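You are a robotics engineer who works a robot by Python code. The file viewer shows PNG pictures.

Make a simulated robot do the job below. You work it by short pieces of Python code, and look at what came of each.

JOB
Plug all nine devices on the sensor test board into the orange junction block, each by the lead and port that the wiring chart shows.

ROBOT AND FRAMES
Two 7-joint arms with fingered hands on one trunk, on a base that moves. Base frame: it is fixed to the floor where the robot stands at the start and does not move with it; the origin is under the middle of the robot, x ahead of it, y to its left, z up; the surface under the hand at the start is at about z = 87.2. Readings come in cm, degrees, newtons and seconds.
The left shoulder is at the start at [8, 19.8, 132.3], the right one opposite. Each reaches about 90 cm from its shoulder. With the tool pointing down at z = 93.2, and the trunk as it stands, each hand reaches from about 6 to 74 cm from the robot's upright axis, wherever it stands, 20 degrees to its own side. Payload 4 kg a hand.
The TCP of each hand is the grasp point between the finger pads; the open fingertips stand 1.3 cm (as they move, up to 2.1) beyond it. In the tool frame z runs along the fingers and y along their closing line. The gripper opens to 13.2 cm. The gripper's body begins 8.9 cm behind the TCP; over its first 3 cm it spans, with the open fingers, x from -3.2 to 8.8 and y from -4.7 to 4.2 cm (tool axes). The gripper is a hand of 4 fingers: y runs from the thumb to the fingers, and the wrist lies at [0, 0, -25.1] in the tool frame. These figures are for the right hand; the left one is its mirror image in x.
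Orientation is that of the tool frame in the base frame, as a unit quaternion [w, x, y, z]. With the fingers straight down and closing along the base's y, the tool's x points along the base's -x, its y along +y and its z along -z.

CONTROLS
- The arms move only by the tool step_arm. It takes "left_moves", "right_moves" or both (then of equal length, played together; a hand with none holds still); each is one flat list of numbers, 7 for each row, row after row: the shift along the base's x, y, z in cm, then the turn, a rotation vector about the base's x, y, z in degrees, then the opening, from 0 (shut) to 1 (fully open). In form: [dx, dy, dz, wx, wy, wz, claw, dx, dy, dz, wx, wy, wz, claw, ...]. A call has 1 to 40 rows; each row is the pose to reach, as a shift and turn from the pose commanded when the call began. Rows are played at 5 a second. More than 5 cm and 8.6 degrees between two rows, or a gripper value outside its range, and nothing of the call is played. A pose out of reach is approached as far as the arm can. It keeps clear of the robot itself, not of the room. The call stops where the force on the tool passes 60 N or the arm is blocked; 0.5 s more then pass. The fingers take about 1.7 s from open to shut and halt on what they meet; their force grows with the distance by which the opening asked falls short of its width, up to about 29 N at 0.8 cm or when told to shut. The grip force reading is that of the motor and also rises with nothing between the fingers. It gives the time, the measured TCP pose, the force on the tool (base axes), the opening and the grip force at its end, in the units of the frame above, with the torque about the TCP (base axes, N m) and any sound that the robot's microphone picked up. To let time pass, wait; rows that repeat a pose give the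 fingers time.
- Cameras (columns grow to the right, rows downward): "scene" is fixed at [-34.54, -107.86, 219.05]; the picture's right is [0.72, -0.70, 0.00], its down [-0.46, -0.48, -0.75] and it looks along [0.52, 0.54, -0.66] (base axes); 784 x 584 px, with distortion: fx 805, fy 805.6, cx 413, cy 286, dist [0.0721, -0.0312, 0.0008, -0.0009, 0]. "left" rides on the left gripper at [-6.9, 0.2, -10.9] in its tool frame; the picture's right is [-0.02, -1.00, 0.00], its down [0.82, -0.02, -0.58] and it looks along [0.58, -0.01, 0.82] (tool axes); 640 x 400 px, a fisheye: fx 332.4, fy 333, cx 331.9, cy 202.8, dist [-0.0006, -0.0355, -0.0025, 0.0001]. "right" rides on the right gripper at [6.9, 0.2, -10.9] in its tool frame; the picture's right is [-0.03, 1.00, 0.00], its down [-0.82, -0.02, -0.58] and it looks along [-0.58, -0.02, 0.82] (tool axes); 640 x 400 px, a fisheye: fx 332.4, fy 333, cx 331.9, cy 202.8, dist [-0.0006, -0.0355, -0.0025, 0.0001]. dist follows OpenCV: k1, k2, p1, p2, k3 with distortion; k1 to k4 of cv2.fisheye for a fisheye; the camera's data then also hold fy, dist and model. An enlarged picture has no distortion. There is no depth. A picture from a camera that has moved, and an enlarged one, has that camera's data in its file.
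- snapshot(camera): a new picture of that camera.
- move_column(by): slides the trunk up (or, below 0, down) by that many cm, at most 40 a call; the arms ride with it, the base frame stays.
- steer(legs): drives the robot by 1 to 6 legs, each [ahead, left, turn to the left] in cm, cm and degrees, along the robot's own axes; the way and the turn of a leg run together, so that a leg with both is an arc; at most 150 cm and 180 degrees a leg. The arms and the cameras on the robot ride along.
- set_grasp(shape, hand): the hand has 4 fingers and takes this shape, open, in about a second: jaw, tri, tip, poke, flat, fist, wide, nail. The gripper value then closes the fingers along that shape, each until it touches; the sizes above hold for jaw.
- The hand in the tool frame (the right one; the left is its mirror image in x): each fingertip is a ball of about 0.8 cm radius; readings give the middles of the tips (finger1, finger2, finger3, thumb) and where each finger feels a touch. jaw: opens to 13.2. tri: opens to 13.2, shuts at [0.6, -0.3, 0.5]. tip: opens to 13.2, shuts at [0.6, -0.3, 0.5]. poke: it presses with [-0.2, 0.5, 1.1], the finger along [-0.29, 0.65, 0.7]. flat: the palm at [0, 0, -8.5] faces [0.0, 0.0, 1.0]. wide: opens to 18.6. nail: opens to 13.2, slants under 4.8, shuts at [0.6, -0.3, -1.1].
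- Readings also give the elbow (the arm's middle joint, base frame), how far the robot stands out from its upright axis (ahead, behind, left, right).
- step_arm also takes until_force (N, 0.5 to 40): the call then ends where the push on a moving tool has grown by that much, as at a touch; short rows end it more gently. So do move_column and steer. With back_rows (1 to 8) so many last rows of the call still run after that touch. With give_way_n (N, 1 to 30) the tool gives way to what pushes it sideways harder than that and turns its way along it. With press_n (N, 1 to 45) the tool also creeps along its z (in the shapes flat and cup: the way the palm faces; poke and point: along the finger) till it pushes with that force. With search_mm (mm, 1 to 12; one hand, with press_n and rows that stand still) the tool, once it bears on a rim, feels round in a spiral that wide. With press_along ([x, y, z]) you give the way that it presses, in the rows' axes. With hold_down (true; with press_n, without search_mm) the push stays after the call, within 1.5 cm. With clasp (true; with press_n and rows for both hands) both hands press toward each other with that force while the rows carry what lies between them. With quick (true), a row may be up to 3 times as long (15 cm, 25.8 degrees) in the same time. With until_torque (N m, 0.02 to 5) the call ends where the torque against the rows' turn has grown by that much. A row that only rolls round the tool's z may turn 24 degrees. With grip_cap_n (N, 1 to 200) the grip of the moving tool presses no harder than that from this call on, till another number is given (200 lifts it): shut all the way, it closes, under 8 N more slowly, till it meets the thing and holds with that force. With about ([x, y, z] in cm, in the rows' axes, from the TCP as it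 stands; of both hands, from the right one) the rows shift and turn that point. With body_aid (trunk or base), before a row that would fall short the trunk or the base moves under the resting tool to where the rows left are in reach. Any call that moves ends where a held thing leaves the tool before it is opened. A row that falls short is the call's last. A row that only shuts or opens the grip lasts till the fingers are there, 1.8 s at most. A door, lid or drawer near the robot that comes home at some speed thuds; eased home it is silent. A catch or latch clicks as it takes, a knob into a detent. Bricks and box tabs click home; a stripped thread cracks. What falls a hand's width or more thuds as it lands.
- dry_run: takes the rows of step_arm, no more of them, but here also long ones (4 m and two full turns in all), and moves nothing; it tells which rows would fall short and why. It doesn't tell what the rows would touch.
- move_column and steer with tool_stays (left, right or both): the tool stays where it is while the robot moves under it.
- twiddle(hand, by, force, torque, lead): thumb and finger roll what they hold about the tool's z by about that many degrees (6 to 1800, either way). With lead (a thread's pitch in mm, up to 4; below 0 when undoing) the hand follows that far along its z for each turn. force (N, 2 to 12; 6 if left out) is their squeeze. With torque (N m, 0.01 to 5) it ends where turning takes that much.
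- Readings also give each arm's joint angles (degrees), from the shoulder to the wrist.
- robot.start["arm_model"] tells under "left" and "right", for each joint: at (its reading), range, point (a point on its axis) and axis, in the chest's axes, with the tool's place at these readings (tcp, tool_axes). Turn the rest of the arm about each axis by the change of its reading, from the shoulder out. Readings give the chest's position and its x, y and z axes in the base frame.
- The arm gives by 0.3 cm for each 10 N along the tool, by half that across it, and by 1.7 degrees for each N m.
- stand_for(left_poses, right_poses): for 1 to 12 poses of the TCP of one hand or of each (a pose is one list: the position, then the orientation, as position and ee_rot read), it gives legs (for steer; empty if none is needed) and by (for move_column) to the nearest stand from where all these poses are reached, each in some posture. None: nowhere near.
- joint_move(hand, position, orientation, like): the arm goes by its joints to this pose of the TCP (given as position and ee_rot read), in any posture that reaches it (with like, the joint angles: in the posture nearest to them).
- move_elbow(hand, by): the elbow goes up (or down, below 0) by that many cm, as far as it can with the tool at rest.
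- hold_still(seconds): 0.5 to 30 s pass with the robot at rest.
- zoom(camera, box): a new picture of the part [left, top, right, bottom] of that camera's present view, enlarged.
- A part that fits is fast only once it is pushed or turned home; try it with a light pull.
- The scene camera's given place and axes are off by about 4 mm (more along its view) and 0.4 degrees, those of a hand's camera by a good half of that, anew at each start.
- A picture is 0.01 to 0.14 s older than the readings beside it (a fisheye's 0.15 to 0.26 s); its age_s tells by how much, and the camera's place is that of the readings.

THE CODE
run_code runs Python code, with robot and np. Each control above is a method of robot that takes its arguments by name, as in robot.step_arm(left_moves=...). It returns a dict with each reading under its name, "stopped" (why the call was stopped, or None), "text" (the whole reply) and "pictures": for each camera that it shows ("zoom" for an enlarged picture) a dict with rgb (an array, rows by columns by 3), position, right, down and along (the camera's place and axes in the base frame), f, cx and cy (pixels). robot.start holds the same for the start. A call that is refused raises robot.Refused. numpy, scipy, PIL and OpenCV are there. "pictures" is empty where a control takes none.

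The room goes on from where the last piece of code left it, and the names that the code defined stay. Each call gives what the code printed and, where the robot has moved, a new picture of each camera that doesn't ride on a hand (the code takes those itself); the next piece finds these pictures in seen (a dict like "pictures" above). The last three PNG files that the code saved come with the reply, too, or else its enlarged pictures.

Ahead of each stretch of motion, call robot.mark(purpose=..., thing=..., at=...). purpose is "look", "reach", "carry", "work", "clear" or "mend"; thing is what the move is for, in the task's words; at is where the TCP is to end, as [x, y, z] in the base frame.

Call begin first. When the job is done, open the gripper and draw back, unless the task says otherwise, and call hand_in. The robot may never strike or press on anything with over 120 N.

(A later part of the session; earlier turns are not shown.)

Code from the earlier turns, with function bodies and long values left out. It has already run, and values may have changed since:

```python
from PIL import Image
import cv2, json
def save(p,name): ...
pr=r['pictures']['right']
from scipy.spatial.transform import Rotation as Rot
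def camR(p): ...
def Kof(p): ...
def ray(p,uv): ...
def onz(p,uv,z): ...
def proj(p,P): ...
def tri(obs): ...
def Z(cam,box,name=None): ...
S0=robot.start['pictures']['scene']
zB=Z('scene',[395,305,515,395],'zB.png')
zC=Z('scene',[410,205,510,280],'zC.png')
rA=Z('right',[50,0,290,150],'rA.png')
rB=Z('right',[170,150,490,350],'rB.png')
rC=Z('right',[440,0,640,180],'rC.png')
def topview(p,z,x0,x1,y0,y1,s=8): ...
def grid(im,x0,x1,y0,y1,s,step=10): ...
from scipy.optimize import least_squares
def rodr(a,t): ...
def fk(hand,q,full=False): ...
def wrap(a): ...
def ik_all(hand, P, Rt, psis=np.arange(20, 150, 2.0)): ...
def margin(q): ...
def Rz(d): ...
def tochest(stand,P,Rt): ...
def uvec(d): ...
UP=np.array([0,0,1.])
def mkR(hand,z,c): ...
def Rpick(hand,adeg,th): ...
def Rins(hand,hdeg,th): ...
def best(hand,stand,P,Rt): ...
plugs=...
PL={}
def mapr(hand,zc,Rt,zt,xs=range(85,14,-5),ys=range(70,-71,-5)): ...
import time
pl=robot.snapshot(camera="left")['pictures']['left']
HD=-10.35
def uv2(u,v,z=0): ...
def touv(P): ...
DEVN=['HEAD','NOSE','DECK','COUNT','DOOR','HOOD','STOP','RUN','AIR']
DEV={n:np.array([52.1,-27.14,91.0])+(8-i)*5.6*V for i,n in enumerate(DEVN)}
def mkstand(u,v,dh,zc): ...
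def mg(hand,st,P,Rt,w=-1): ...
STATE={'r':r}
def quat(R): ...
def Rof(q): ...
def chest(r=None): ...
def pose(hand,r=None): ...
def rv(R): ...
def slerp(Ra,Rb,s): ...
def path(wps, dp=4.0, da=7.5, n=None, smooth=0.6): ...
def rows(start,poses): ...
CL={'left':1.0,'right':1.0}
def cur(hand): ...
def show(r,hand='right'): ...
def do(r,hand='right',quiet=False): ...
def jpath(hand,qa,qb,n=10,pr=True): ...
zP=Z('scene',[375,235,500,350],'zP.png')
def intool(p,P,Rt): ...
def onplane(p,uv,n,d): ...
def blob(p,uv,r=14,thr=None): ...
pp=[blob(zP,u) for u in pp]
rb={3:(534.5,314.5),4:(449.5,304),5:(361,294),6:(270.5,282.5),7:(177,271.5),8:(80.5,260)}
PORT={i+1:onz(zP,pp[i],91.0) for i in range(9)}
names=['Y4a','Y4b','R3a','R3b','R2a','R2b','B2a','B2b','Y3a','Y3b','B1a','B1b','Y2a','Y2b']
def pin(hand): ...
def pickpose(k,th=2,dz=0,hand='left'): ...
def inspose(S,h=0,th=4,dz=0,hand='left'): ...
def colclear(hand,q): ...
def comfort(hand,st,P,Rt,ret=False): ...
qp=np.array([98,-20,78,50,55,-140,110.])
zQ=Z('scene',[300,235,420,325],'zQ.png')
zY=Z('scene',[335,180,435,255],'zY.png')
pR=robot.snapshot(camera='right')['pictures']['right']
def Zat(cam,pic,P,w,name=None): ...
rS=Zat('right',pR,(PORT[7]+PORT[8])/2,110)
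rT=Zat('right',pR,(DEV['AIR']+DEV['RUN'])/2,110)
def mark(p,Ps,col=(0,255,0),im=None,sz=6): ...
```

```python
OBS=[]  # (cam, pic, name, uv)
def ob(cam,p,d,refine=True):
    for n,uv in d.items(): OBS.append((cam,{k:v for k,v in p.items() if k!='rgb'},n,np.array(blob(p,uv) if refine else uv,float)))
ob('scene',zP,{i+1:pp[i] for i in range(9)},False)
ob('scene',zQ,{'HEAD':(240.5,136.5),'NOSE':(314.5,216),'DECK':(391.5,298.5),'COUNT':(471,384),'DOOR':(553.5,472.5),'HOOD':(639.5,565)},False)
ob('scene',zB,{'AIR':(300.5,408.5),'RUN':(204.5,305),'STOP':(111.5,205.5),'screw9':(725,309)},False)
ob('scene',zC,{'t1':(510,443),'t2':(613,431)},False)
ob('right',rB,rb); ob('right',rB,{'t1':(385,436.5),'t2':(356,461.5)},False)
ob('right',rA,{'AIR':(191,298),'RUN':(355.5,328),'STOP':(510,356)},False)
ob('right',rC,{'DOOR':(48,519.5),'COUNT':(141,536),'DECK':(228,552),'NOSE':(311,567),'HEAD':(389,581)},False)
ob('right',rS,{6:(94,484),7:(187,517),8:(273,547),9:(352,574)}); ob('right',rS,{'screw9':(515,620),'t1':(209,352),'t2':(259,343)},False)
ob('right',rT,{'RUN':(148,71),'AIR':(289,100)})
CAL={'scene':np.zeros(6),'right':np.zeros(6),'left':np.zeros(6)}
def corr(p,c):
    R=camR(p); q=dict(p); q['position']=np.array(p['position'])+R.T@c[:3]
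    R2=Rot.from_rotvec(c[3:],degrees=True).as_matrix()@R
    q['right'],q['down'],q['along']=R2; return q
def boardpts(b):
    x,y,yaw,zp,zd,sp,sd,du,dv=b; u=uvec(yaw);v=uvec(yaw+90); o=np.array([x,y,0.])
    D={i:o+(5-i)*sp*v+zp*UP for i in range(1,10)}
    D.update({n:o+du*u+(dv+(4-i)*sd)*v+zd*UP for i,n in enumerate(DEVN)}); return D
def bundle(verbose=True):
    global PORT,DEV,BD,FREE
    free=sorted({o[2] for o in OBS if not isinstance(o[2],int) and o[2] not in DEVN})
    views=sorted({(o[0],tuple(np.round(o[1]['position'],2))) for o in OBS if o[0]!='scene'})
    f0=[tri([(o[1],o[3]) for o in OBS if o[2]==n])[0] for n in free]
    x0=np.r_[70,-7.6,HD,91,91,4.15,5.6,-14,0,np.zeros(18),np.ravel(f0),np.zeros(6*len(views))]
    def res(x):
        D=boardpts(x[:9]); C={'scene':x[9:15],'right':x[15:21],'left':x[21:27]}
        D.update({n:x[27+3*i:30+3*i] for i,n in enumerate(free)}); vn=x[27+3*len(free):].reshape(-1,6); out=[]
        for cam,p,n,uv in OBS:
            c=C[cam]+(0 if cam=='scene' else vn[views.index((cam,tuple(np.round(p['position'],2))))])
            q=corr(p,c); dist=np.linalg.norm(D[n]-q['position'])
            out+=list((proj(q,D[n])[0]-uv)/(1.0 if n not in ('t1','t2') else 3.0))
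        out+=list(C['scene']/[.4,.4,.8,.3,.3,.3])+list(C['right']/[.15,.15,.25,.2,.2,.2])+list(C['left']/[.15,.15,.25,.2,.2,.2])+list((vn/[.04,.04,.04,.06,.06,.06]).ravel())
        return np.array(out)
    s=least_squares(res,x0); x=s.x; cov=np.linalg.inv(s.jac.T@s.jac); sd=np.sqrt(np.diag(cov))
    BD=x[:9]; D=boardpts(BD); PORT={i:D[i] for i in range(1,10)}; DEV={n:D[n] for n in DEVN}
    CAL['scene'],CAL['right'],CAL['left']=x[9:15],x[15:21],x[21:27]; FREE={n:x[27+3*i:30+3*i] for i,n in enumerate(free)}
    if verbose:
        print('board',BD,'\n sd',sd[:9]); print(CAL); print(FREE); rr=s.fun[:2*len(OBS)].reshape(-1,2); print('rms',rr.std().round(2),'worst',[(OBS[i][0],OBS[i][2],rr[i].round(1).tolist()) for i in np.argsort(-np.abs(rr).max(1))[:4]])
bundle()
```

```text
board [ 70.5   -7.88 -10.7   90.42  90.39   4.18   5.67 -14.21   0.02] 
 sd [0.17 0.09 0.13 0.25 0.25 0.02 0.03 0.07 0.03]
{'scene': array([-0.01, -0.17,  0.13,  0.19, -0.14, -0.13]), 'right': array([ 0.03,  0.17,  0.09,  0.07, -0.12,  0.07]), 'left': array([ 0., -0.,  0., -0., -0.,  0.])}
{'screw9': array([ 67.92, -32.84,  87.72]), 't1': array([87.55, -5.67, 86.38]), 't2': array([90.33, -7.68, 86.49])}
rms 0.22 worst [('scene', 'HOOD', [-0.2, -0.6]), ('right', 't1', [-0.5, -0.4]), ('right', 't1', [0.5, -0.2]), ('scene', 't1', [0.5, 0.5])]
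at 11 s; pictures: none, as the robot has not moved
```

```python
ZT=85.95; ZP=ZT+0.7
def C_(p,cam): return corr(p,CAL[cam])
def plug_from(p,cam,t,b,z=None):
    T,B=onz(C_(p,cam),[t,b],ZP if z is None else z); a=(T-B)/np.linalg.norm(T-B)
    return ((B+T)/2-a*0.83,np.degrees(np.arctan2(a[1],a[0]))),np.linalg.norm(T-B)   # pinch point 3.2 behind the tip
for k,(p,t,b) in {'Y4a':(zY,(412,205),(287,172)),'Y4b':(zY,(430,268),(302,245)),'Y3a':(zY,(594,400),(571,317)),'Y3b':(zY,(693,390),(670,306)),'R3a':(zY,(116,451),(77,368)),'R3b':(zY,(194,448),(167,362)),**{k:plugs[k] for k in ('Y1a','Y1b','Y2a','Y2b','B1a','B1b','B2a','B2b','R2a','R2b')}}.items():
    PL[k],L=plug_from(p,'scene',t,b); print(k,PL[k],round(L,2))
HD=BD[2]; U=uvec(HD); V=uvec(HD+90)
stA=mkstand(-29,90,-30,137.8)
print({k:comfort('left',stA,*pickpose(k)) for k in names}); print([comfort('left',stA,*inspose(PORT[i],12)) for i in range(1,10)])
Pp,Rp=pickpose('Y4a',dz=11); print(comfort('left',stA,Pp,Rp,True))
Pc,Rc=tochest(stA,Pp,Rp); cp,cR=chest()
c0=cur('left'); c1=cur('right')
B=jpath('right',np.array(STATE['r']['right_joint angles']),qp,pr=False)
pr_=path([c1]+[(P+[0,0,min(i+1,4)],R,0.2) for i,(P,R,W) in enumerate(B[1:])],smooth=0.2)
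pl_=path([c0,(cp+cR@Pc,cR@Rc,0.17)],n=len(pr_)); print(len(pr_),pl_[-1][0])
d=robot.dry_run(left_moves=rows(c0,pl_),right_moves=rows(c1,pr_)); print(d['text'])
def legto(st):
    x,y,h=STATE['r']['robot x, y, heading']; d=(Rz(-h)@np.array([st[0]-x,st[1]-y,0]))[:2]; t=wrap(st[2]-h); a=np.radians(t)/2
    k=1 if abs(a)<1e-6 else a/np.sin(a); d=(Rz(-t/2)@np.r_[d,0])[:2]*k
    return [float(d[0]),float(d[1]),float(t)]
print(stA,legto(stA))
```

```text
Y4a (array([86.43, 30.47, 86.65]), np.float64(-68.15352395541763)) 4.95
Y4b (array([84.  , 27.02, 86.65]), np.float64(-60.920545136811526)) 4.75
Y3a (array([86.24, 17.42, 86.65]), np.float64(-124.54715946016509)) 4.77
Y3b (array([89.11, 15.45, 86.65]), np.float64(-125.33377706596836)) 4.84
R3a (array([72.23, 27.05, 86.65]), np.float64(-115.01494339110319)) 4.89
R3b (array([74.53, 25.2 , 86.65]), np.float64(-120.5993902827948)) 4.93
Y1a (array([ 46.42, -40.47,  86.65]), np.float64(135.67988781295583)) 4.73
Y1b (array([ 43.7 , -42.67,  86.65]), np.float64(133.3564089978428)) 4.73
Y2a (array([89.17, -3.08, 86.65]), np.float64(-124.25894052765317)) 4.9
Y2b (array([92.05, -5.02, 86.65]), np.float64(-124.20086234923468)) 4.92
B1a (array([85.98,  6.26, 86.65]), np.float64(-127.10441778123257)) 4.96
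B1b (array([88.74,  4.21, 86.65]), np.float64(-126.92523237351755)) 4.93
B2a (array([67.19, 40.26, 86.65]), np.float64(179.7682388227337)) 4.75
B2b (array([66.43, 36.74, 86.65]), np.float64(-176.6391585195107)) 4.86
R2a (array([62.32, 29.28, 86.65]), np.float64(-146.93020832346994)) 4.93
R2b (array([64.4 , 26.8 , 86.65]), np.float64(-141.3718292600307)) 4.98
{'Y4a': 33, 'Y4b': 24, 'R3a': 17, 'R3b': 15, 'R2a': 9, 'R2b': 12, 'B2a': 10, 'B2b': 10, 'Y3a': 20, 'Y3b': 16, 'B1a': 21, 'B1b': -1, 'Y2a': -1, 'Y2b': -1}
[21, 24, 22, 18, 21, -1, -1, -1, -1]
(19, [33, -1, 59, 54, 59, -144, -93])
17 [46.41 44.43 98.21]
left hand would fall short: row 7, 8, 9, 10, 11, 12, 13, 14, 15, 16, 17 (row 7: joint 3, 7 at its end (1 is at the shoulder); short by 1.7 cm and 5.0 degrees; another posture of the arm reaches the last pose; with body_aid the robot looks for a place from which the rows are in reach)
left fingertips at the last pose, as now bent (base frame): [[41.4, 38.8, 97.7], [44.6, 37.1, 97.8], [51.5, 50.2, 97.8], [48.3, 51.9, 97.7]]
right fingertips at the last pose, as now bent (base frame): [[1.5, -62.0, 100.4], [-0.1, -58.8, 100.4], [3.7, -57.0, 100.6], [5.3, -60.2, 100.5]]
(np.float64(21.71639582437934), np.float64(28.819756302349752), np.float64(-40.701326162322864), 137.8) [10.234175971557317, 35.28371368516043, -40.60132616232286]
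at 11 s; pictures: scene
```

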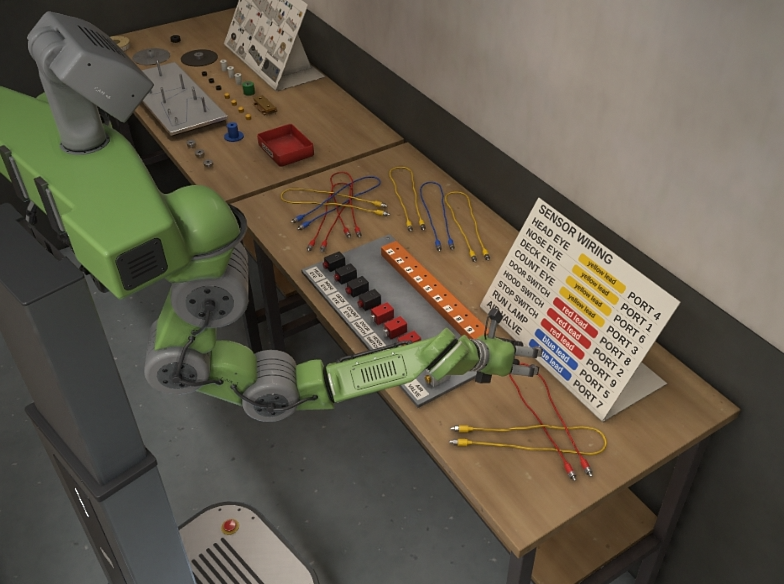

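```python
def stand_now():
    r=STATE['r']; x,y,h=r['robot x, y, heading']; return (x,y,h,r['chest position'][2])
def qnow(hand): return np.array(STATE['r'][hand+'_joint angles'])
def jwps(hand,qt,claw,Pend=None,Rend=None,n=12,q0=None,c0=None):
    c0=c0 or cur(hand); J=jpath(hand,qnow(hand) if q0 is None else q0,np.array(qt,float),n=n,pr=False)
    Pend=J[-1][0] if Pend is None else Pend; Rend=J[-1][1] if Rend is None else Rend
    e0=c0[0]-J[0][0]; e1=Pend-J[-1][0]; r0=rv(c0[1]@J[0][1].T); r1=rv(Rend@J[-1][1].T); out=[]
    for i,(P,R,W) in enumerate(J):
        s=i/n; out.append((P+e0*(1-s)+e1*s,Rot.from_rotvec(r0*(1-s)+r1*s,degrees=True).as_matrix()@R,c0[2]+(claw-c0[2])*s))
    return out
for k in ('Y4a','R3b','Y3b','B2a','R2b'): print(k,comfort('left',stA,*pickpose(k),True))
for i in (1,2,3): print(i,comfort('left',stA,*inspose(PORT[i],12),True))
wl=jwps('left',[33,3,55,52,57,-142,-93],0.17,cp+cR@Pc,cR@Rc)
for w in wl: print(w[0],w[1][:,2])
pl_=path(wl,smooth=0.2,da=8.2); n=len(pl_); print(n)
pr_=path([c1]+[(P+[0,0,min(i+1,4)],R,0.2) for i,(P,R,W) in enumerate(B[1:])],smooth=0.2,n=n)
d=robot.dry_run(left_moves=rows(c0,pl_),right_moves=rows(c1,pr_)); print(d['text'])
```

```text
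Y4a (33, [33, 13, 16, 75, 48, -129, -104])
R3b (15, [23, -6, 24, 90, 55, -139, -139])
Y3b (16, [18, 33, 13, 45, 39, -113, -156])
B2a (10, [44, -9, 5, 116, 63, -151, 150])
R2b (12, [19, -11, 5, 119, 62, -148, -149])
1 (21, [-35, -28, 69, 23, -65, -91, -127])
2 (24, [-38, -16, 55, 29, -62, -95, -130])
3 (22, [-40, -5, 46, 27, -60, -97, -129])
[ 14.05  59.61 102.69] [-0.  0. -1.]
[ 16.91  59.55 102.23] [ 0. -0. -1.]
[ 19.8   59.27 101.78] [ 0.01 -0.   -1.  ]
[ 22.69  58.77 101.35] [ 0.01 -0.01 -1.  ]
[ 25.57  58.05 100.94] [ 0.01 -0.01 -1.  ]
[ 28.43  57.12 100.54] [ 0.02 -0.01 -1.  ]
[ 31.25  55.95 100.16] [ 0.02 -0.01 -1.  ]
[34.02 54.57 99.79] [ 0.02 -0.01 -1.  ]
[36.71 52.97 99.44] [ 0.02 -0.01 -1.  ]
[39.32 51.14 99.11] [ 0.03 -0.01 -1.  ]
[41.81 49.11 98.79] [ 0.03 -0.02 -1.  ]
[44.18 46.87 98.5 ] [ 0.03 -0.02 -1.  ]
[46.41 44.43 98.21] [ 0.03 -0.02 -1.  ]
34
left hand would fall short: row 24, 25, 26, 27, 28, 29, 30, 31, 32, 33, 34 (row 24: joint 3, 7 at its end (1 is at the shoulder); short by 0.5 cm and 141.0 degrees; another posture of the arm reaches the last pose; with body_aid the robot looks for a place from which the rows are in reach)
left fingertips at the last pose, as now bent (base frame): [[41.4, 38.8, 97.7], [44.6, 37.1, 97.8], [51.5, 50.2, 97.8], [48.3, 51.9, 97.7]]
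right fingertips at the last pose, as now bent (base frame): [[1.5, -62.0, 100.4], [-0.1, -58.8, 100.4], [3.7, -57.0, 100.6], [5.3, -60.2, 100.5]]
at 11 s; pictures: scene
```

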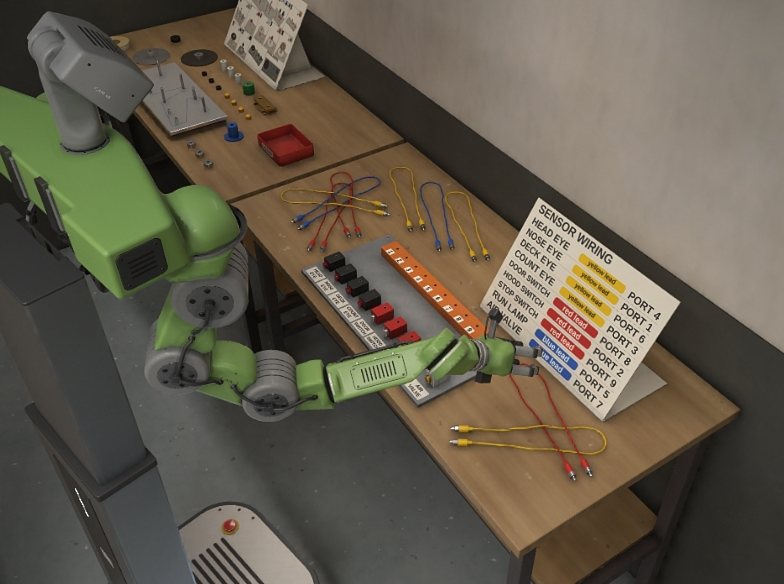

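```python
def rows(start,poses):
    o=[];prev=np.zeros(3)
    for P,R,c in poses:
        w=rv(R@start[1].T); a=np.linalg.norm(w)
        if a>90:
            w2=w*(a-360)/a
            if np.linalg.norm(w2-prev)<np.linalg.norm(w-prev): w=w2
        prev=w; o+=[float(x) for x in np.r_[P-start[0],w,c]]
    return o
d=robot.dry_run(left_moves=rows(c0,pl_),right_moves=rows(c1,pr_)); print(d['text'])
if 'every row is in reach' in d['text']:
    robot.mark(purpose="reach",thing="yellow lead's plug for port 1",at=Pp.round(1).tolist())
    do(robot.step_arm(left_moves=rows(c0,pl_),right_moves=rows(c1,pr_)),'left'); CL['left']=0.17
    if STATE['r']['stopped'] is None:
        do(robot.steer(legs=[legto(stA)]),'left'); print(stA,Pp)
        pL=robot.snapshot(camera='left')['pictures']['left']; save(pL,'l.png')
```

```text
every row is in reach
left fingertips at the last pose, as now bent (base frame): [[41.4, 38.8, 97.7], [44.6, 37.1, 97.8], [51.5, 50.2, 97.8], [48.3, 51.9, 97.7]]
right fingertips at the last pose, as now bent (base frame): [[1.5, -62.0, 100.4], [-0.1, -58.8, 100.4], [3.7, -57.0, 100.6], [5.3, -60.2, 100.5]]
t 19.3 stopped None | P [46.32, 44.57, 98.29] F [0.0, 0.0, 0.4] T [-0.03, -0.01, 0.0] gap 2.21 gf 0.1
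  q [33.8, 10.5, 31.2, 77.3, 76.8, -164.7, -75.7] elbow [21.79, 29.13, 111.96] base [0.28, -0.07, -0.1] chest [0.13, 0.02, 138.5]
   left_fingertips: [[-1.86, 1.94, 0.49], [1.72, 1.86, 0.54], [1.82, -1.91, 0.53], [-1.75, -1.91, 0.66]]
   left joints allow a turn about the tool's z of: [90.0, -280.0]
   right joints allow a turn about the tool's z of: [60.0, -300.0]
t 22.3 stopped None | P [85.73, 33.97, 98.16] F [-1.3, -0.7, 0.8] T [-0.02, 0.01, -0.01] gap 2.21 gf 0.0
  q [33.8, 10.4, 31.0, 77.5, 76.7, -164.6, -75.8] elbow [57.0, 37.93, 111.88] base [21.65, 29.71, -40.0] chest [21.73, 29.55, 138.5]
   left_fingertips: [[-1.86, 1.94, 0.49], [1.72, 1.86, 0.54], [1.82, -1.91, 0.53], [-1.75, -1.91, 0.66]]
(np.float64(21.71639582437934), np.float64(28.819756302349752), np.float64(-40.701326162322864), 137.8) [85.76 32.14 98.31]
at 22 s; pictures: scene, l.png
```

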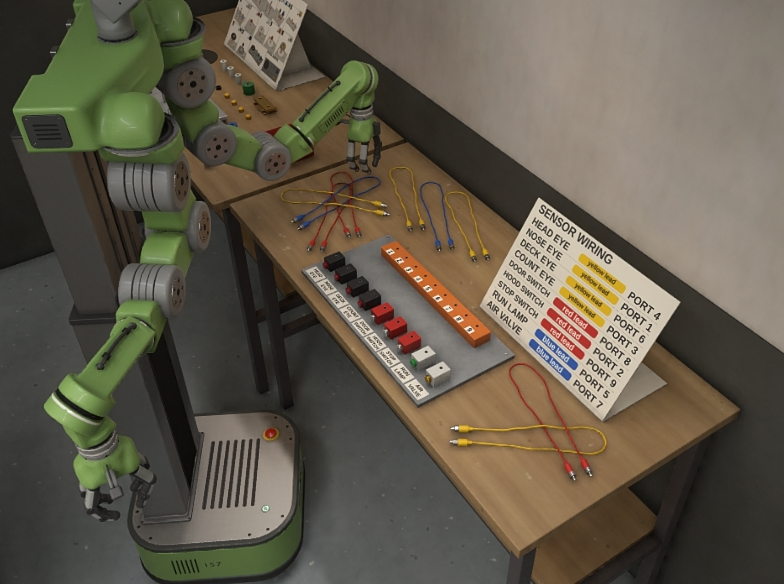

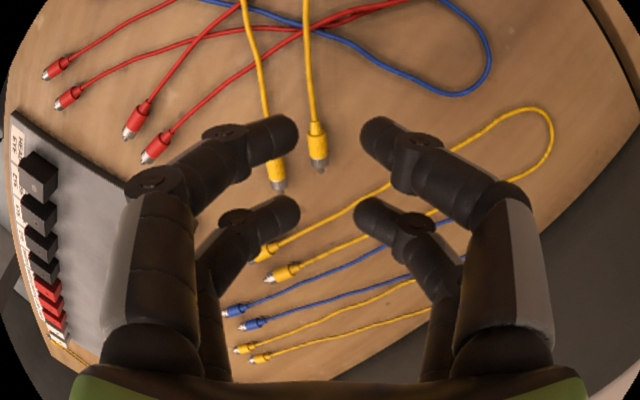

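```python
lA=Zat('left',pL,PL['Y4a'][0],110); lB=Zat('left',pL,DEV['NOSE'],130)
def plugpts(k):
    P,a=PL[k]; a=uvec(a); return [P+a*d for d in (3.2,2.2,1.3,-0.55,-1.55)]
Image.fromarray(np.hstack([mark(lA,plugpts('Y4a')+plugpts('Y4b')),mark(lB,list(DEV.values()))])).save('m.png')
lC=Zat('left',pL,PL['R3b'][0],150); Image.fromarray(mark(lC,plugpts('R3a')+plugpts('R3b')+plugpts('R2b')+plugpts('R2a'))).save('m2.png')
print(intool(pL,*pose('left'))['position'])
```

```text
[ -6.85   0.08 -10.94]
at 22 s; pictures: m.png, m2.png
```

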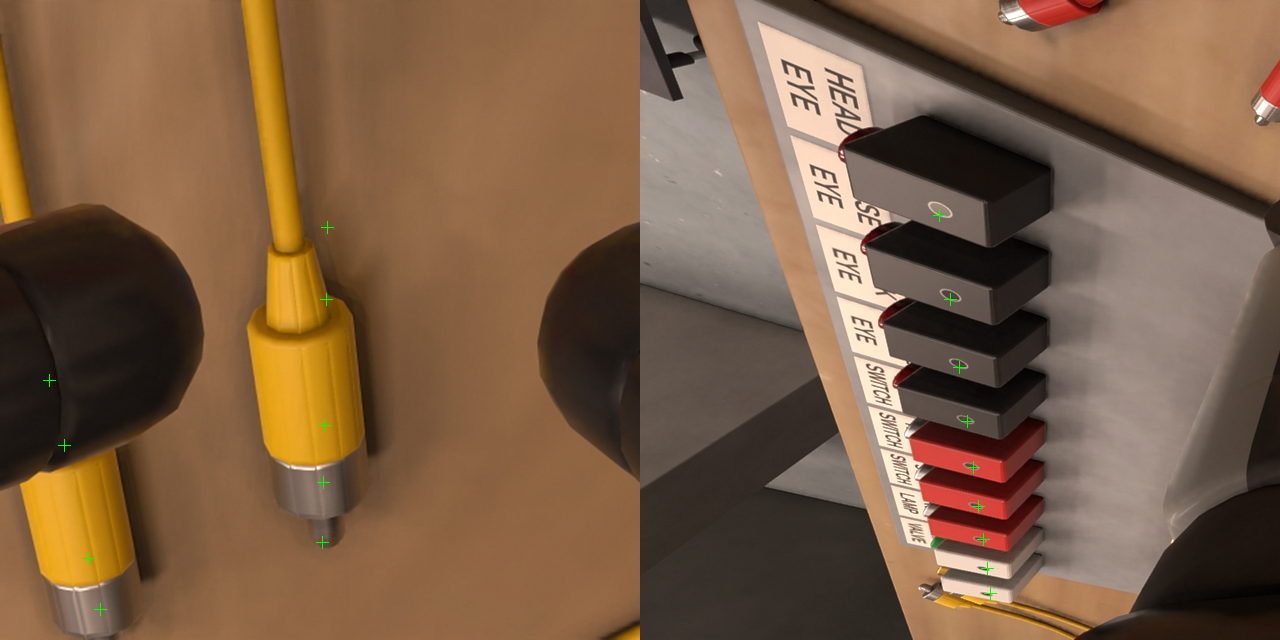

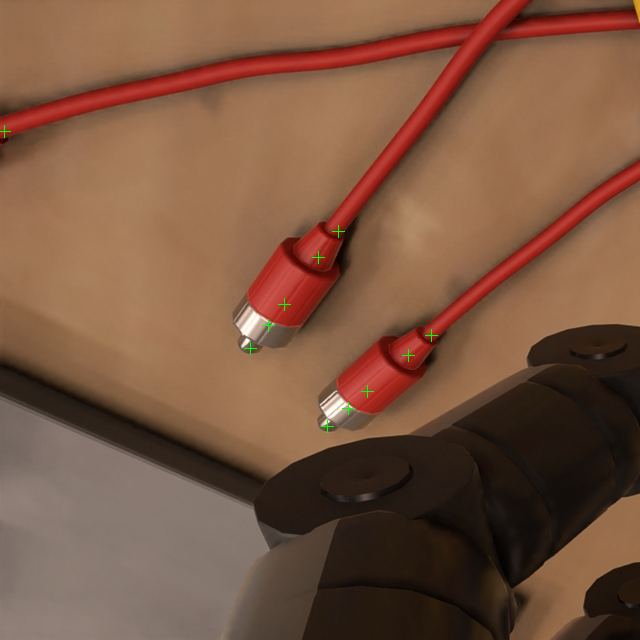

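```python
ob('left',lB,{'HEAD':(299.5,210),'NOSE':(310,296),'DECK':(317.5,364),'COUNT':(324.5,418.5),'DOOR':(331,466)},False)
ob('left',lA,{'t4r':(288,249),'t4t':(325,535)},False); ob('scene',zY,{'t4r':(288,172.5),'t4t':(405,203.5)},False)
ob('left',lC,{'t3a':(249,345),'t3b':(326,423),'t3ar':(337,229),'t3br':(429,334)},False); ob('scene',zY,{'t3a':(114.5,446),'t3b':(193,443),'t3ar':(77,370),'t3br':(167,364)},False)
import inspect
def bundle(verbose=True):
    global PORT,DEV,BD,FREE
    free=sorted({o[2] for o in OBS if not isinstance(o[2],int) and o[2] not in DEVN})
    views=sorted({(o[0],tuple(np.round(o[1]['position'],2))) for o in OBS if o[0]!='scene'})
    f0=[tri([(o[1],o[3]) for o in OBS if o[2]==n])[0] for n in free]
    x0=np.r_[BD,CAL['scene'],CAL['right'],CAL['left'],np.ravel(f0),np.zeros(6*len(views))]
    def res(x):
        D=boardpts(x[:9]); C={'scene':x[9:15],'right':x[15:21],'left':x[21:27]}
        D.update({n:x[27+3*i:30+3*i] for i,n in enumerate(free)}); vn=x[27+3*len(free):].reshape(-1,6); out=[]
        for cam,p,n,uv in OBS:
            c=C[cam]+(0 if cam=='scene' else vn[views.index((cam,tuple(np.round(p['position'],2))))])
            q=corr(p,c)
            out+=list((proj(q,D[n])[0]-uv)/(3.0 if str(n).startswith('t') else 1.0))
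        out+=list(C['scene']/[.4,.4,.8,.3,.3,.3])+list(C['right']/[.15,.15,.25,.2,.2,.2])+list(C['left']/[.15,.15,.25,.2,.2,.2])+list((vn/[.05,.05,.05,.08,.08,.08]).ravel())
        return np.array(out)
    s=least_squares(res,x0); x=s.x; cov=np.linalg.inv(s.jac.T@s.jac); sd=np.sqrt(np.diag(cov))
    BD=x[:9]; D=boardpts(BD); PORT={i:D[i] for i in range(1,10)}; DEV={n:D[n] for n in DEVN}
    CAL['scene'],CAL['right'],CAL['left']=x[9:15],x[15:21],x[21:27]; FREE={n:x[27+3*i:30+3*i] for i,n in enumerate(free)}
    if verbose:
        print('board',BD,'\n sd',sd[:9]); print(CAL); print(FREE); rr=s.fun[:2*len(OBS)].reshape(-1,2); print('rms',rr.std().round(2),'worst',[(OBS[i][0],OBS[i][2],rr[i].round(1).tolist()) for i in np.argsort(-np.abs(rr).max(1))[:4]])
bundle()
for a,b in (('t4t','t4r'),('t3a','t3ar'),('t3b','t3br')):
    d=FREE[a]-FREE[b]; print(np.linalg.norm(d),np.degrees(np.arctan2(d[1],d[0])),np.degrees(np.arcsin(d[2]/np.linalg.norm(d))))
```

```text
board [ 70.6   -7.84 -10.76  90.32  90.28   4.19   5.69 -14.25   0.03] 
 sd [0.1  0.07 0.11 0.16 0.16 0.01 0.02 0.05 0.03]
{'scene': array([-0.03, -0.11, -0.3 ,  0.17, -0.16, -0.17]), 'right': array([ 0.07,  0.17,  0.16,  0.07, -0.11,  0.02]), 'left': array([-0.02,  0.04,  0.04, -0.1 , -0.13,  0.08])}
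{'screw9': array([ 67.99, -32.87,  87.6 ]), 't1': array([87.68, -5.64, 86.28]), 't2': array([90.47, -7.66, 86.39]), 't3a': array([70.97, 24.29, 86.73]), 't3ar': array([72.91, 28.48, 86.64]), 't3b': array([72.98, 22.57, 86.72]), 't3br': array([75.32, 26.54, 86.67]), 't4r': array([85.5 , 31.59, 87.05]), 't4t': array([87.64, 27.66, 86.67])}
rms 0.24 worst [('left', 'COUNT', [0.5, 0.7]), ('left', 'DECK', [0.6, -0.3]), ('scene', 'HOOD', [-0.2, -0.5]), ('right', 't1', [-0.5, -0.4])]
4.491226832954671 -61.372209071943196 -4.78065648179685
4.6220284534923834 -114.83006288487499 1.154292987579455
4.615745841224525 -120.56895118176453 0.6420397091347503
at 22 s; pictures: none, as the robot has not moved
```

```python
ZT=85.98; ZP=86.68; HD=BD[2]; U=uvec(HD); V=uvec(HD+90)
def move(hand,wps,check=True,quiet=False,pk={},**kw):
    c=cur(hand); ps=path([c]+list(wps),**pk); rw={hand+'_moves':rows(c,ps)}
    if check:
        d=robot.dry_run(**rw)
        if 'every row is in reach' not in d['text']: print(d['text']); return None
    r=robot.step_arm(**rw,**kw); CL[hand]=ps[-1][2]; return do(r,hand,quiet)
a=(FREE['t4t']-FREE['t4r']); a/=np.linalg.norm(a)
G=FREE['t4t']-a*3.05; print(G)
PL['Y4a']=(G,-61.4)
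Rg=Rpick('left',-61.4,1.0); Pg=np.array([G[0],G[1],ZT+0.9])-Rg@pin('left'); print(Pg)
robot.mark(purpose="reach",thing="yellow lead's plug for port 1",at=Pg.round(1).tolist())
move('left',[(Pg+[0,0,5],Rg,0.17),(Pg+[0,0,1.8],Rg,0.17)])
def snap(h): return robot.snapshot(camera=h)['pictures'][h]
pL=snap('left'); P,Rt=pose('left'); print('err',P-Pg,rv(Rt@Rg.T))
lA=C_(Zat('left',pL,G,190),'left')
tips=np.array(STATE['r']['left_fingertips']); W=P+tips@Rt.T
Image.fromarray(mark(lA,W,(255,0,255),mark(lA,[FREE['t4t'],G,FREE['t4r']]))).save('m.png')
```

```text
[86.18 30.33 86.92]
[85.33 31.9  87.37]
t 23.5 stopped None | P [85.11, 31.74, 89.13] F [-0.2, 0.5, 0.2] T [0.03, -0.02, -0.03] gap 2.17 gf 0.1
  q [30.7, 15.6, 9.8, 81.9, 51.9, -135.9, -90.9] elbow [55.23, 36.89, 108.64] base [21.65, 29.71, -40.0] chest [21.71, 29.26, 138.58]
   left_fingertips: [[-1.86, 1.94, 0.49], [1.72, 1.86, 0.54], [1.82, -1.91, 0.53], [-1.75, -1.91, 0.66]]
   left joints allow a turn about the tool's z of: [80.0, -270.0]
err [-0.22 -0.16  1.76] [-0.06  0.24  0.06]
at 24 s; pictures: scene, m.png
```

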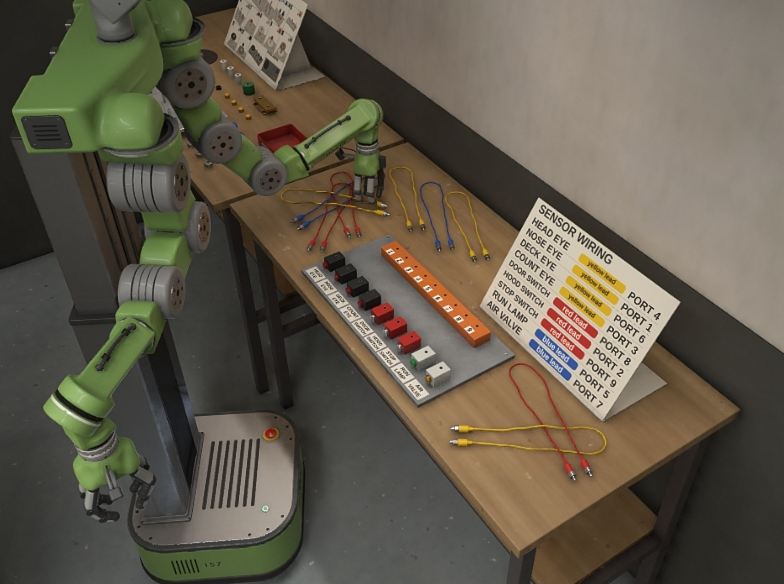

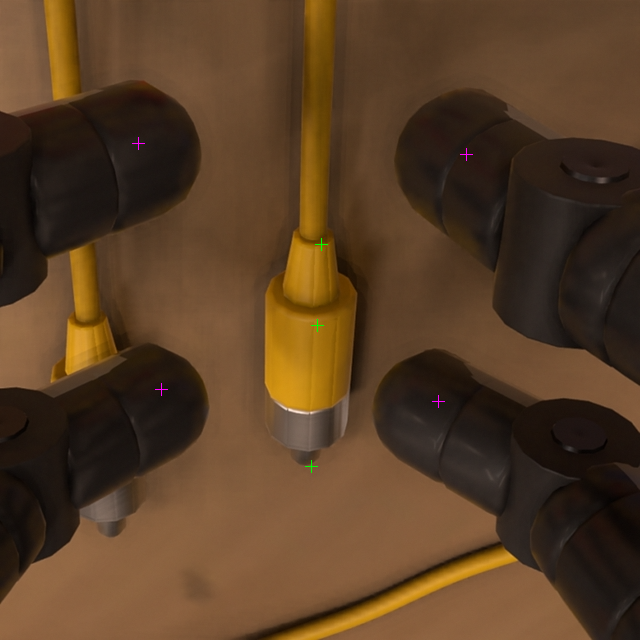

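```python
r=move('left',[(Pg+[0,0,0.8],Rg,0.17),(Pg+[0,0,-0.4],Rg,0.17)],check=False,pk=dict(dp=0.35,smooth=0),until_force=2.5)
P,Rt=pose('left'); print('err',P-Pg, 'tips z',(P+np.array(r['left_fingertips'])@Rt.T)[:,2])
pL=snap('left'); lA=C_(Zat('left',pL,G,190),'left'); save(lA,'m.png')
```

```text
t 25.7 stopped stopped in row 8 (left hand): the force on the tool changed by as much as was asked; the commanded pose now lies on the row's line, as far along as the tool got | P [85.53, 31.92, 87.47] F [-0.6, -0.3, 0.2] T [0.01, 0.01, -0.02] gap 2.17 gf 0.0
  q [31.0, 16.6, 7.7, 80.1, 48.4, -130.6, -94.8] elbow [55.14, 37.34, 108.48] base [21.65, 29.71, -40.0] chest [21.76, 29.26, 138.58]
   left_fingertips: [[-1.86, 1.94, 0.49], [1.72, 1.86, 0.54], [1.82, -1.91, 0.53], [-1.78, -1.94, 0.41]]
   left_touch: [-, -, -, [-2.32, -2.15, 1.37]]
   left joints allow a turn about the tool's z of: [70.0, -270.0]
   stopped in row 8 (left hand): the force on the tool changed by as much as was asked; the commanded pose now lies on the row's line, as far along as the tool got
err [0.2  0.02 0.1 ] tips z [86.96 86.97 86.96 87.02]
at 27 s; pictures: scene, m.png
```

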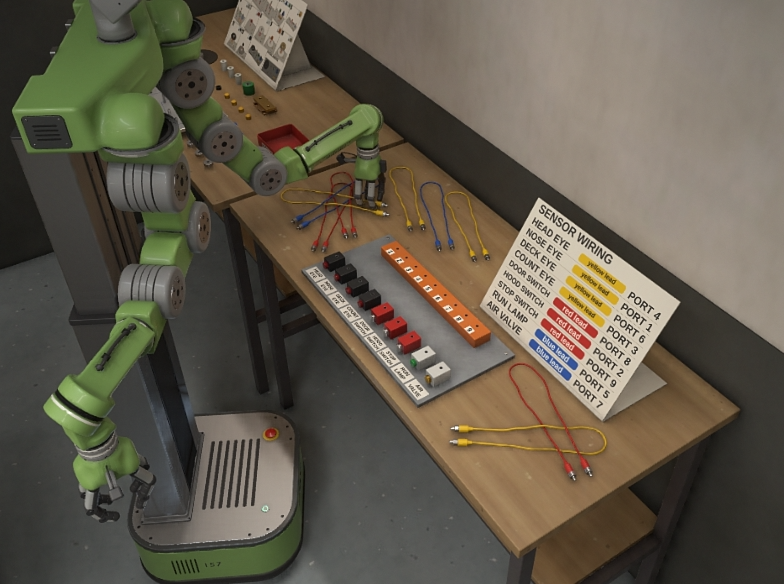

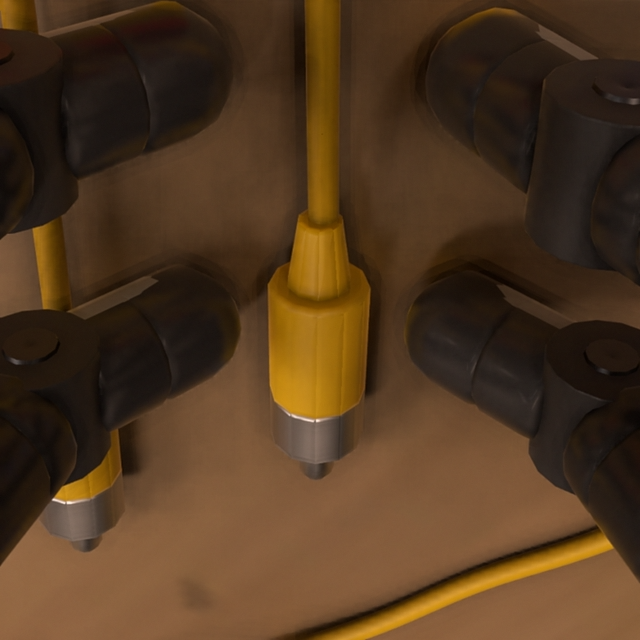

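```python
CG=0.04
r=do(robot.step_arm(left_moves=[0,0,0,0,0,0,CG]*3),'left'); CL['left']=CG
pL=snap('left'); l1=C_(Zat('left',pL,G,190),'left'); save(l1,'m.png')
```

```text
t 31.1 stopped None | P [85.49, 31.92, 87.45] F [0.8, -0.4, -0.1] T [0.01, -0.02, 0.01] gap 0.99 gf 18.2
  q [31.0, 16.6, 7.6, 80.1, 48.3, -130.5, -95.0] elbow [55.14, 37.34, 108.48] base [21.65, 29.71, -40.0] chest [21.71, 29.26, 138.58]
   left_fingertips: [[-1.78, 0.84, 0.29], [1.88, 1.23, 0.46], [1.89, -1.17, 0.39], [-1.81, -0.73, 0.37]]
   left_touch: [-, [1.8, 0.66, 0.44], [1.85, -0.72, 0.46], -]
   left joints allow a turn about the tool's z of: [70.0, -270.0]
at 31 s; pictures: scene, m.png
```

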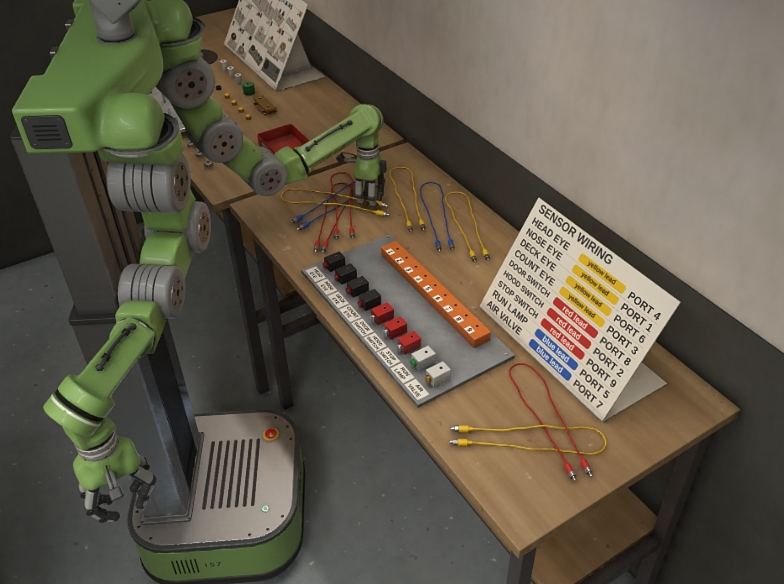

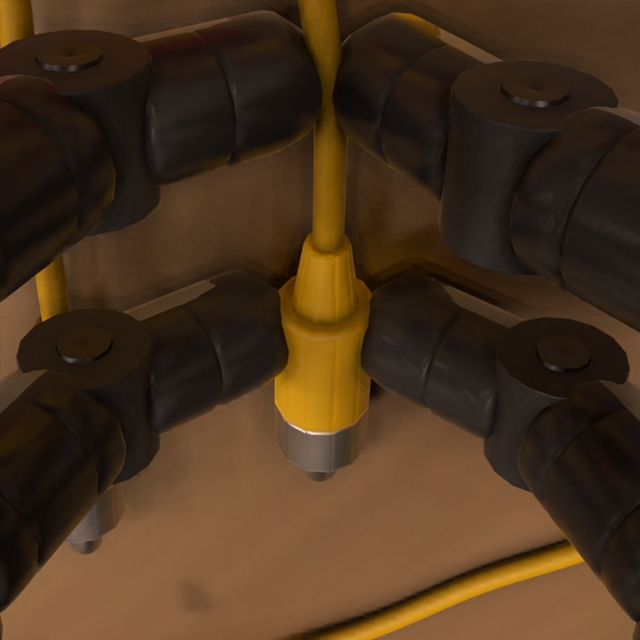

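```python
def tcp_for(hand,Ppin,R): return np.array(Ppin)-R@pin(hand)
P,Rt=pose('left'); Ri=Rins('left',HD+10,7)
Pi=tcp_for('left',PORT[1]+[0,0,3.3+2.5],Ri); print(Pi,np.linalg.norm(rv(Ri@Rt.T)))
robot.mark(purpose="carry",thing="yellow lead's plug to port 1",at=(Pi-[0,0,3.5]).round(1).tolist())
Rm=slerp(Rt,Ri,0.55); Pm=(P+Pi)/2; Pm[2]=99
r=move('left',[(P+[0,0,4.5],slerp(Rt,Ri,0.03),CG),(Pm,Rm,CG),(Pi,Ri,CG)],pk=dict(dp=2.5,da=6.5))
pL=snap('left'); save(pL,'l.png'); P,Rt=pose('left')
l2=C_(Zat('left',pL,P+Rt@[3.0,0,0.5],190),'left'); Image.fromarray(mark(l2,[PORT[1],PORT[2]])).save('m.png')
s2=C_(Zat('scene',S0,PORT[1]+[0,0,5],110,'s.png'),'scene')
```

```text
[73.43  8.63 97.95] 136.02990557272324
t 37.1 stopped None | P [73.55, 8.88, 97.89] F [0.7, -0.1, -0.3] T [-0.03, 0.01, 0.02] gap 0.66 gf 4.9
  q [-34.7, -5.1, 0.6, 94.2, -57.3, -87.6, -156.0] elbow [40.64, 38.61, 104.71] base [21.65, 29.71, -40.0] chest [21.47, 29.21, 138.48]
   left_fingertips: [[-1.78, 0.86, 0.45], [1.77, 1.28, 0.45], [1.8, -1.15, 0.59], [-1.81, -0.91, 0.46]]
   left_touch: [-, [1.87, 0.69, 0.66], [1.78, -0.77, 0.61], -]
   left joints allow a turn about the tool's z of: [10.0, -320.0]
at 38 s; pictures: scene, l.png, m.png, s.png
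```

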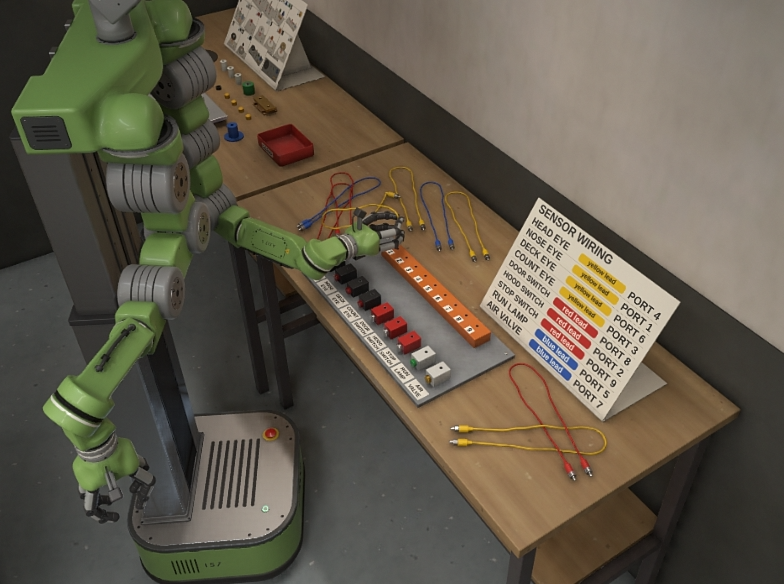

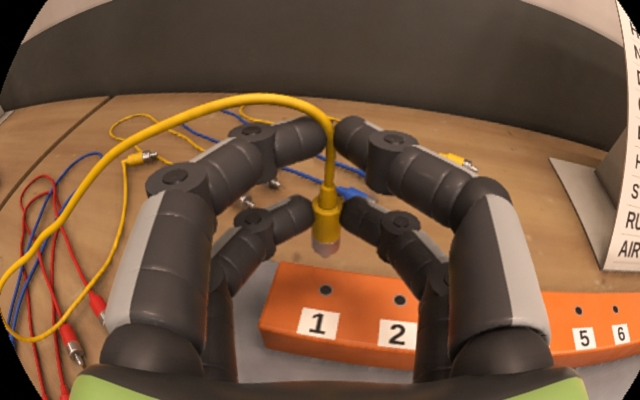

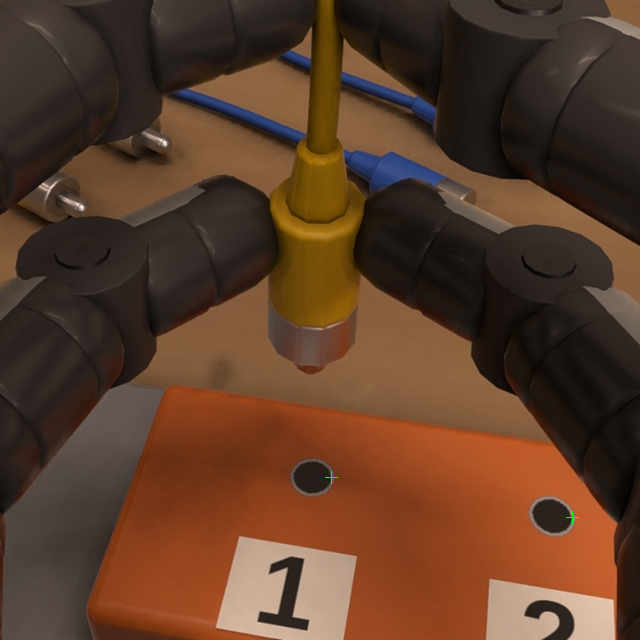

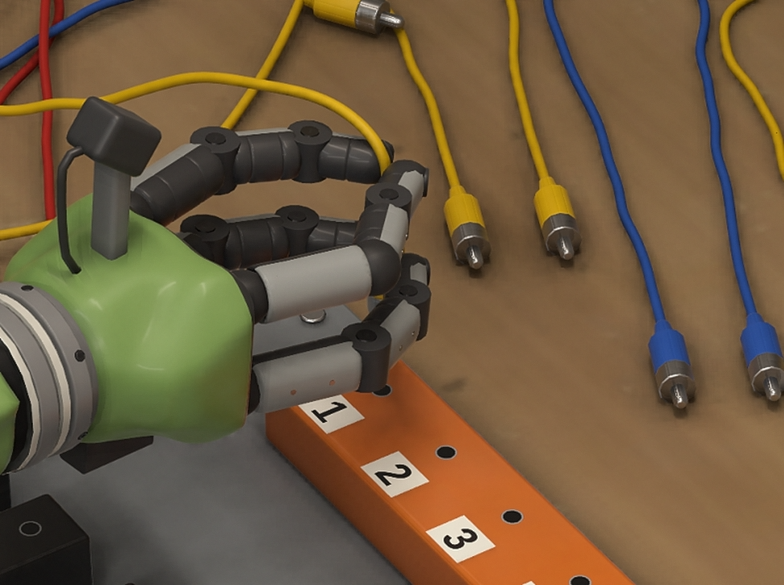

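```python
from scipy.ndimage import map_coordinates, gaussian_filter
from scipy.optimize import minimize
SB,SC,SR,SE=1.0,1.9,3.78,4.78
def plug_edges(cam_pos,tip,a):
    # returns list of polylines (3D) with weights; a points toward the tip
    v=cam_pos-(tip-2.5*a); n=v-(v@a)*a; n/=np.linalg.norm(n); m=np.cross(a,n); E=[]
    def arc(s,r,t0,t1,k=9): t=np.radians(np.linspace(t0,t1,k)); return tip-s*a+r*(np.cos(t)[:,None]*n+np.sin(t)[:,None]*m)
    def line(s0,r0,s1,r1,sg,k=8): u=np.linspace(0,1,k)[:,None]; return tip-(s0+(s1-s0)*u)*a+sg*(r0+(r1-r0)*u)*m
    E+=[(arc(SB,0.70,-75,-28,6),1.0),(arc(SB,0.70,28,75,6),1.0),(arc(SC,0.70,-70,70,13),1.5)]
    for sg in (1,-1):
        E+=[(line(1.05,0.70,2.5,0.69,sg,10),1.0),(line(4.25,0.355,4.75,0.29,sg,5),0.7),(arc(SE,0.29,sg*95,sg*130,3),0.7),(arc(SR-0.04,0.66,sg*115,sg*145,4),0.7)]
    E+=[(arc(SR,0.41,-70,70,7),0.7),(arc(SE,0.21,-60,60,5),0.5)]
    c=tip-0.25*a; w=c-cam_pos; w/=np.linalg.norm(w); e1=a-(a@w)*w; e1/=np.linalg.norm(e1); e2=np.cross(w,e1); t=np.radians(np.linspace(-45,45,5))
    E.append((c+0.25*(np.cos(t)[:,None]*e1+np.sin(t)[:,None]*e2),0.8))
    return E
def draw_plug(p,tip,a,im=None,col=(0,255,255)):
    im=p['rgb'].copy() if im is None else im
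    for L,w in plug_edges(np.array(p['position']),tip,a):
        for u in proj(p,L): cv2.circle(im,(int(round(u[0])),int(round(u[1]))),1,col,-1)
    return im
def grads(p,sig):
    lab=cv2.cvtColor(p['rgb'],cv2.COLOR_RGB2LAB).astype(float); lab[...,0]=np.log(lab[...,0]+15)*45
    return [(gaussian_filter(lab[...,k],sig,order=(0,1))*sig,gaussian_filter(lab[...,k],sig,order=(1,0))*sig) for k in range(3)]
def escore(p,G,tip,a):
    UV=[];N=[];Wt=[]
    for L,w in plug_edges(np.array(p['position']),tip,a):
        u=proj(p,L); t=np.gradient(u,axis=0); t/=np.linalg.norm(t,axis=1,keepdims=True)+1e-9
        UV.append(u);N.append(np.c_[t[:,1],-t[:,0]]);Wt+= [w]*len(u)
    UV=np.vstack(UV);N=np.vstack(N); g=0
    for gx,gy in G: g=g+(map_coordinates(gx,UV.T[::-1],order=1,mode='nearest')*N[:,0]+map_coordinates(gy,UV.T[::-1],order=1,mode='nearest')*N[:,1])**2
    return float(np.sum(np.array(Wt)*g**0.25)/np.sum(Wt))
def toolpic(p,hand):
    # picture expressed in the tool frame, by the nominal mount and its calibration
    sg=1 if hand=='right' else -1; q=dict(p); q.update(MOUNT[hand]); return corr(q,CAL[hand])
def heldpose(hand,x):
    sg=1 if hand=='left' else -1; s,pitch,y,yaw,z=x; pt,yw=np.radians([pitch,yaw])
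    a=np.array([sg*np.cos(pt)*np.cos(yw),np.sin(yw),np.sin(pt)*np.cos(yw)]); return np.array([sg*1.8,y,z])+s*a,a
def fit_held(p,hand,z0=0.6,sr=(2.6,3.7),pr=(-15,40)):
    q=toolpic(p,hand); G4,G2=grads(q,4),grads(q,1.6); c=[]
    for s in np.arange(sr[0],sr[1],0.12):
        for pt in np.arange(pr[0],pr[1],3.):
            for y in (-0.25,-0.1,0.05): c.append((escore(q,G4,*heldpose(hand,(s,pt,y,0,z0))),(s,pt,y,0,z0)))
    c.sort(reverse=True); bst=None; sc=np.array([.1,2,.1,2,.1])
    for _,x in c[:5]:
        x=np.array(x)
        for G in (G4,G2):
            o=minimize(lambda d:-escore(q,G,*heldpose(hand,x+d*sc))+0.02*(((x+d*sc)[4]-z0)/0.1)**2,np.zeros(5),method='Nelder-Mead',options=dict(initial_simplex=np.r_[np.zeros((1,5)),np.eye(5)*0.6],xatol=0.03,fatol=1e-3,maxfev=300)); x=x+o.x*sc
        if bst is None or o.fun<bst[0]: bst=(o.fun,x)
    return bst[1],-bst[0],q
for nm,p_ in (('l0',pl),):
    t_=intool(robot.start['pictures']['scene'],np.zeros(3),np.eye(3))
t=intool(pL,*pose('left')); print({k:np.round(t[k],4).tolist() for k in ('position','right','down','along')})
t=intool(pl,np.array([40.97,35.85,98.75]),Rof([-0.001,0,1,0])); print({k:np.round(t[k],4).tolist() for k in ('position','right','down','along')})
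t=intool(pr,np.array([59.55,-9.29,98.63]),Rof([0,0,1,0])); print({k:np.round(t[k],4).tolist() for k in ('position','right','down','along')})
```

```text
{'position': [-6.9036, 0.1153, -10.8522], 'right': [-0.0247, -0.9997, 0.0009], 'down': [0.8165, -0.0207, -0.5769], 'along': [0.5767, -0.0135, 0.8168]}
{'position': [-6.9581, 0.2, -10.9639], 'right': [-0.0236, -0.9997, 0.0002], 'down': [0.817, -0.0194, -0.5764], 'along': [0.5762, -0.0135, 0.8173]}
{'position': [6.85, 0.11, -10.88], 'right': [-0.0263, 0.9997, 0.0002], 'down': [-0.8166, -0.0214, -0.5768], 'along': [-0.5766, -0.0153, 0.8169]}
at 38 s; pictures: none, as the robot has not moved
```

```python
MOUNT={'left':dict(position=np.array([-6.9,0.15,-10.9]),right=np.array([-0.024,-0.9997,0.0]),down=np.array([0.8167,-0.02,-0.5766]),along=np.array([0.5765,-0.0135,0.817])),
       'right':dict(position=np.array([6.9,0.15,-10.9]),right=np.array([-0.0255,0.9997,0.0]),down=np.array([-0.8166,-0.021,-0.5768]),along=np.array([-0.5766,-0.015,0.8169]))}
ims=[]
for p_,z0 in ((l1,0.45),(l2,0.63)):
    t0=time.time(); x,sc,q=fit_held(p_,'left',z0); print(x,sc,time.time()-t0); tip,a=heldpose('left',x); print(tip,a)
    u=proj(q,tip-2.2*a)[0].astype(int); im=draw_plug(q,tip,a); ims.append(cv2.resize(im[u[1]-170:u[1]+150,u[0]-120:u[0]+120],None,fx=2.2,fy=2.2,interpolation=cv2.INTER_CUBIC))
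Image.fromarray(np.hstack(ims)).save('m.png')
```

```text
[3.23 8.15 0.12 0.38 0.48] 2.9604510575794394 9.307005882263184
[4.99 0.14 0.94] [0.99 0.01 0.14]
[3.23 9.73 0.13 1.   0.68] 2.5570171116670233 8.381888628005981
[4.98 0.19 1.23] [0.99 0.02 0.17]
at 38 s; pictures: m.png
```

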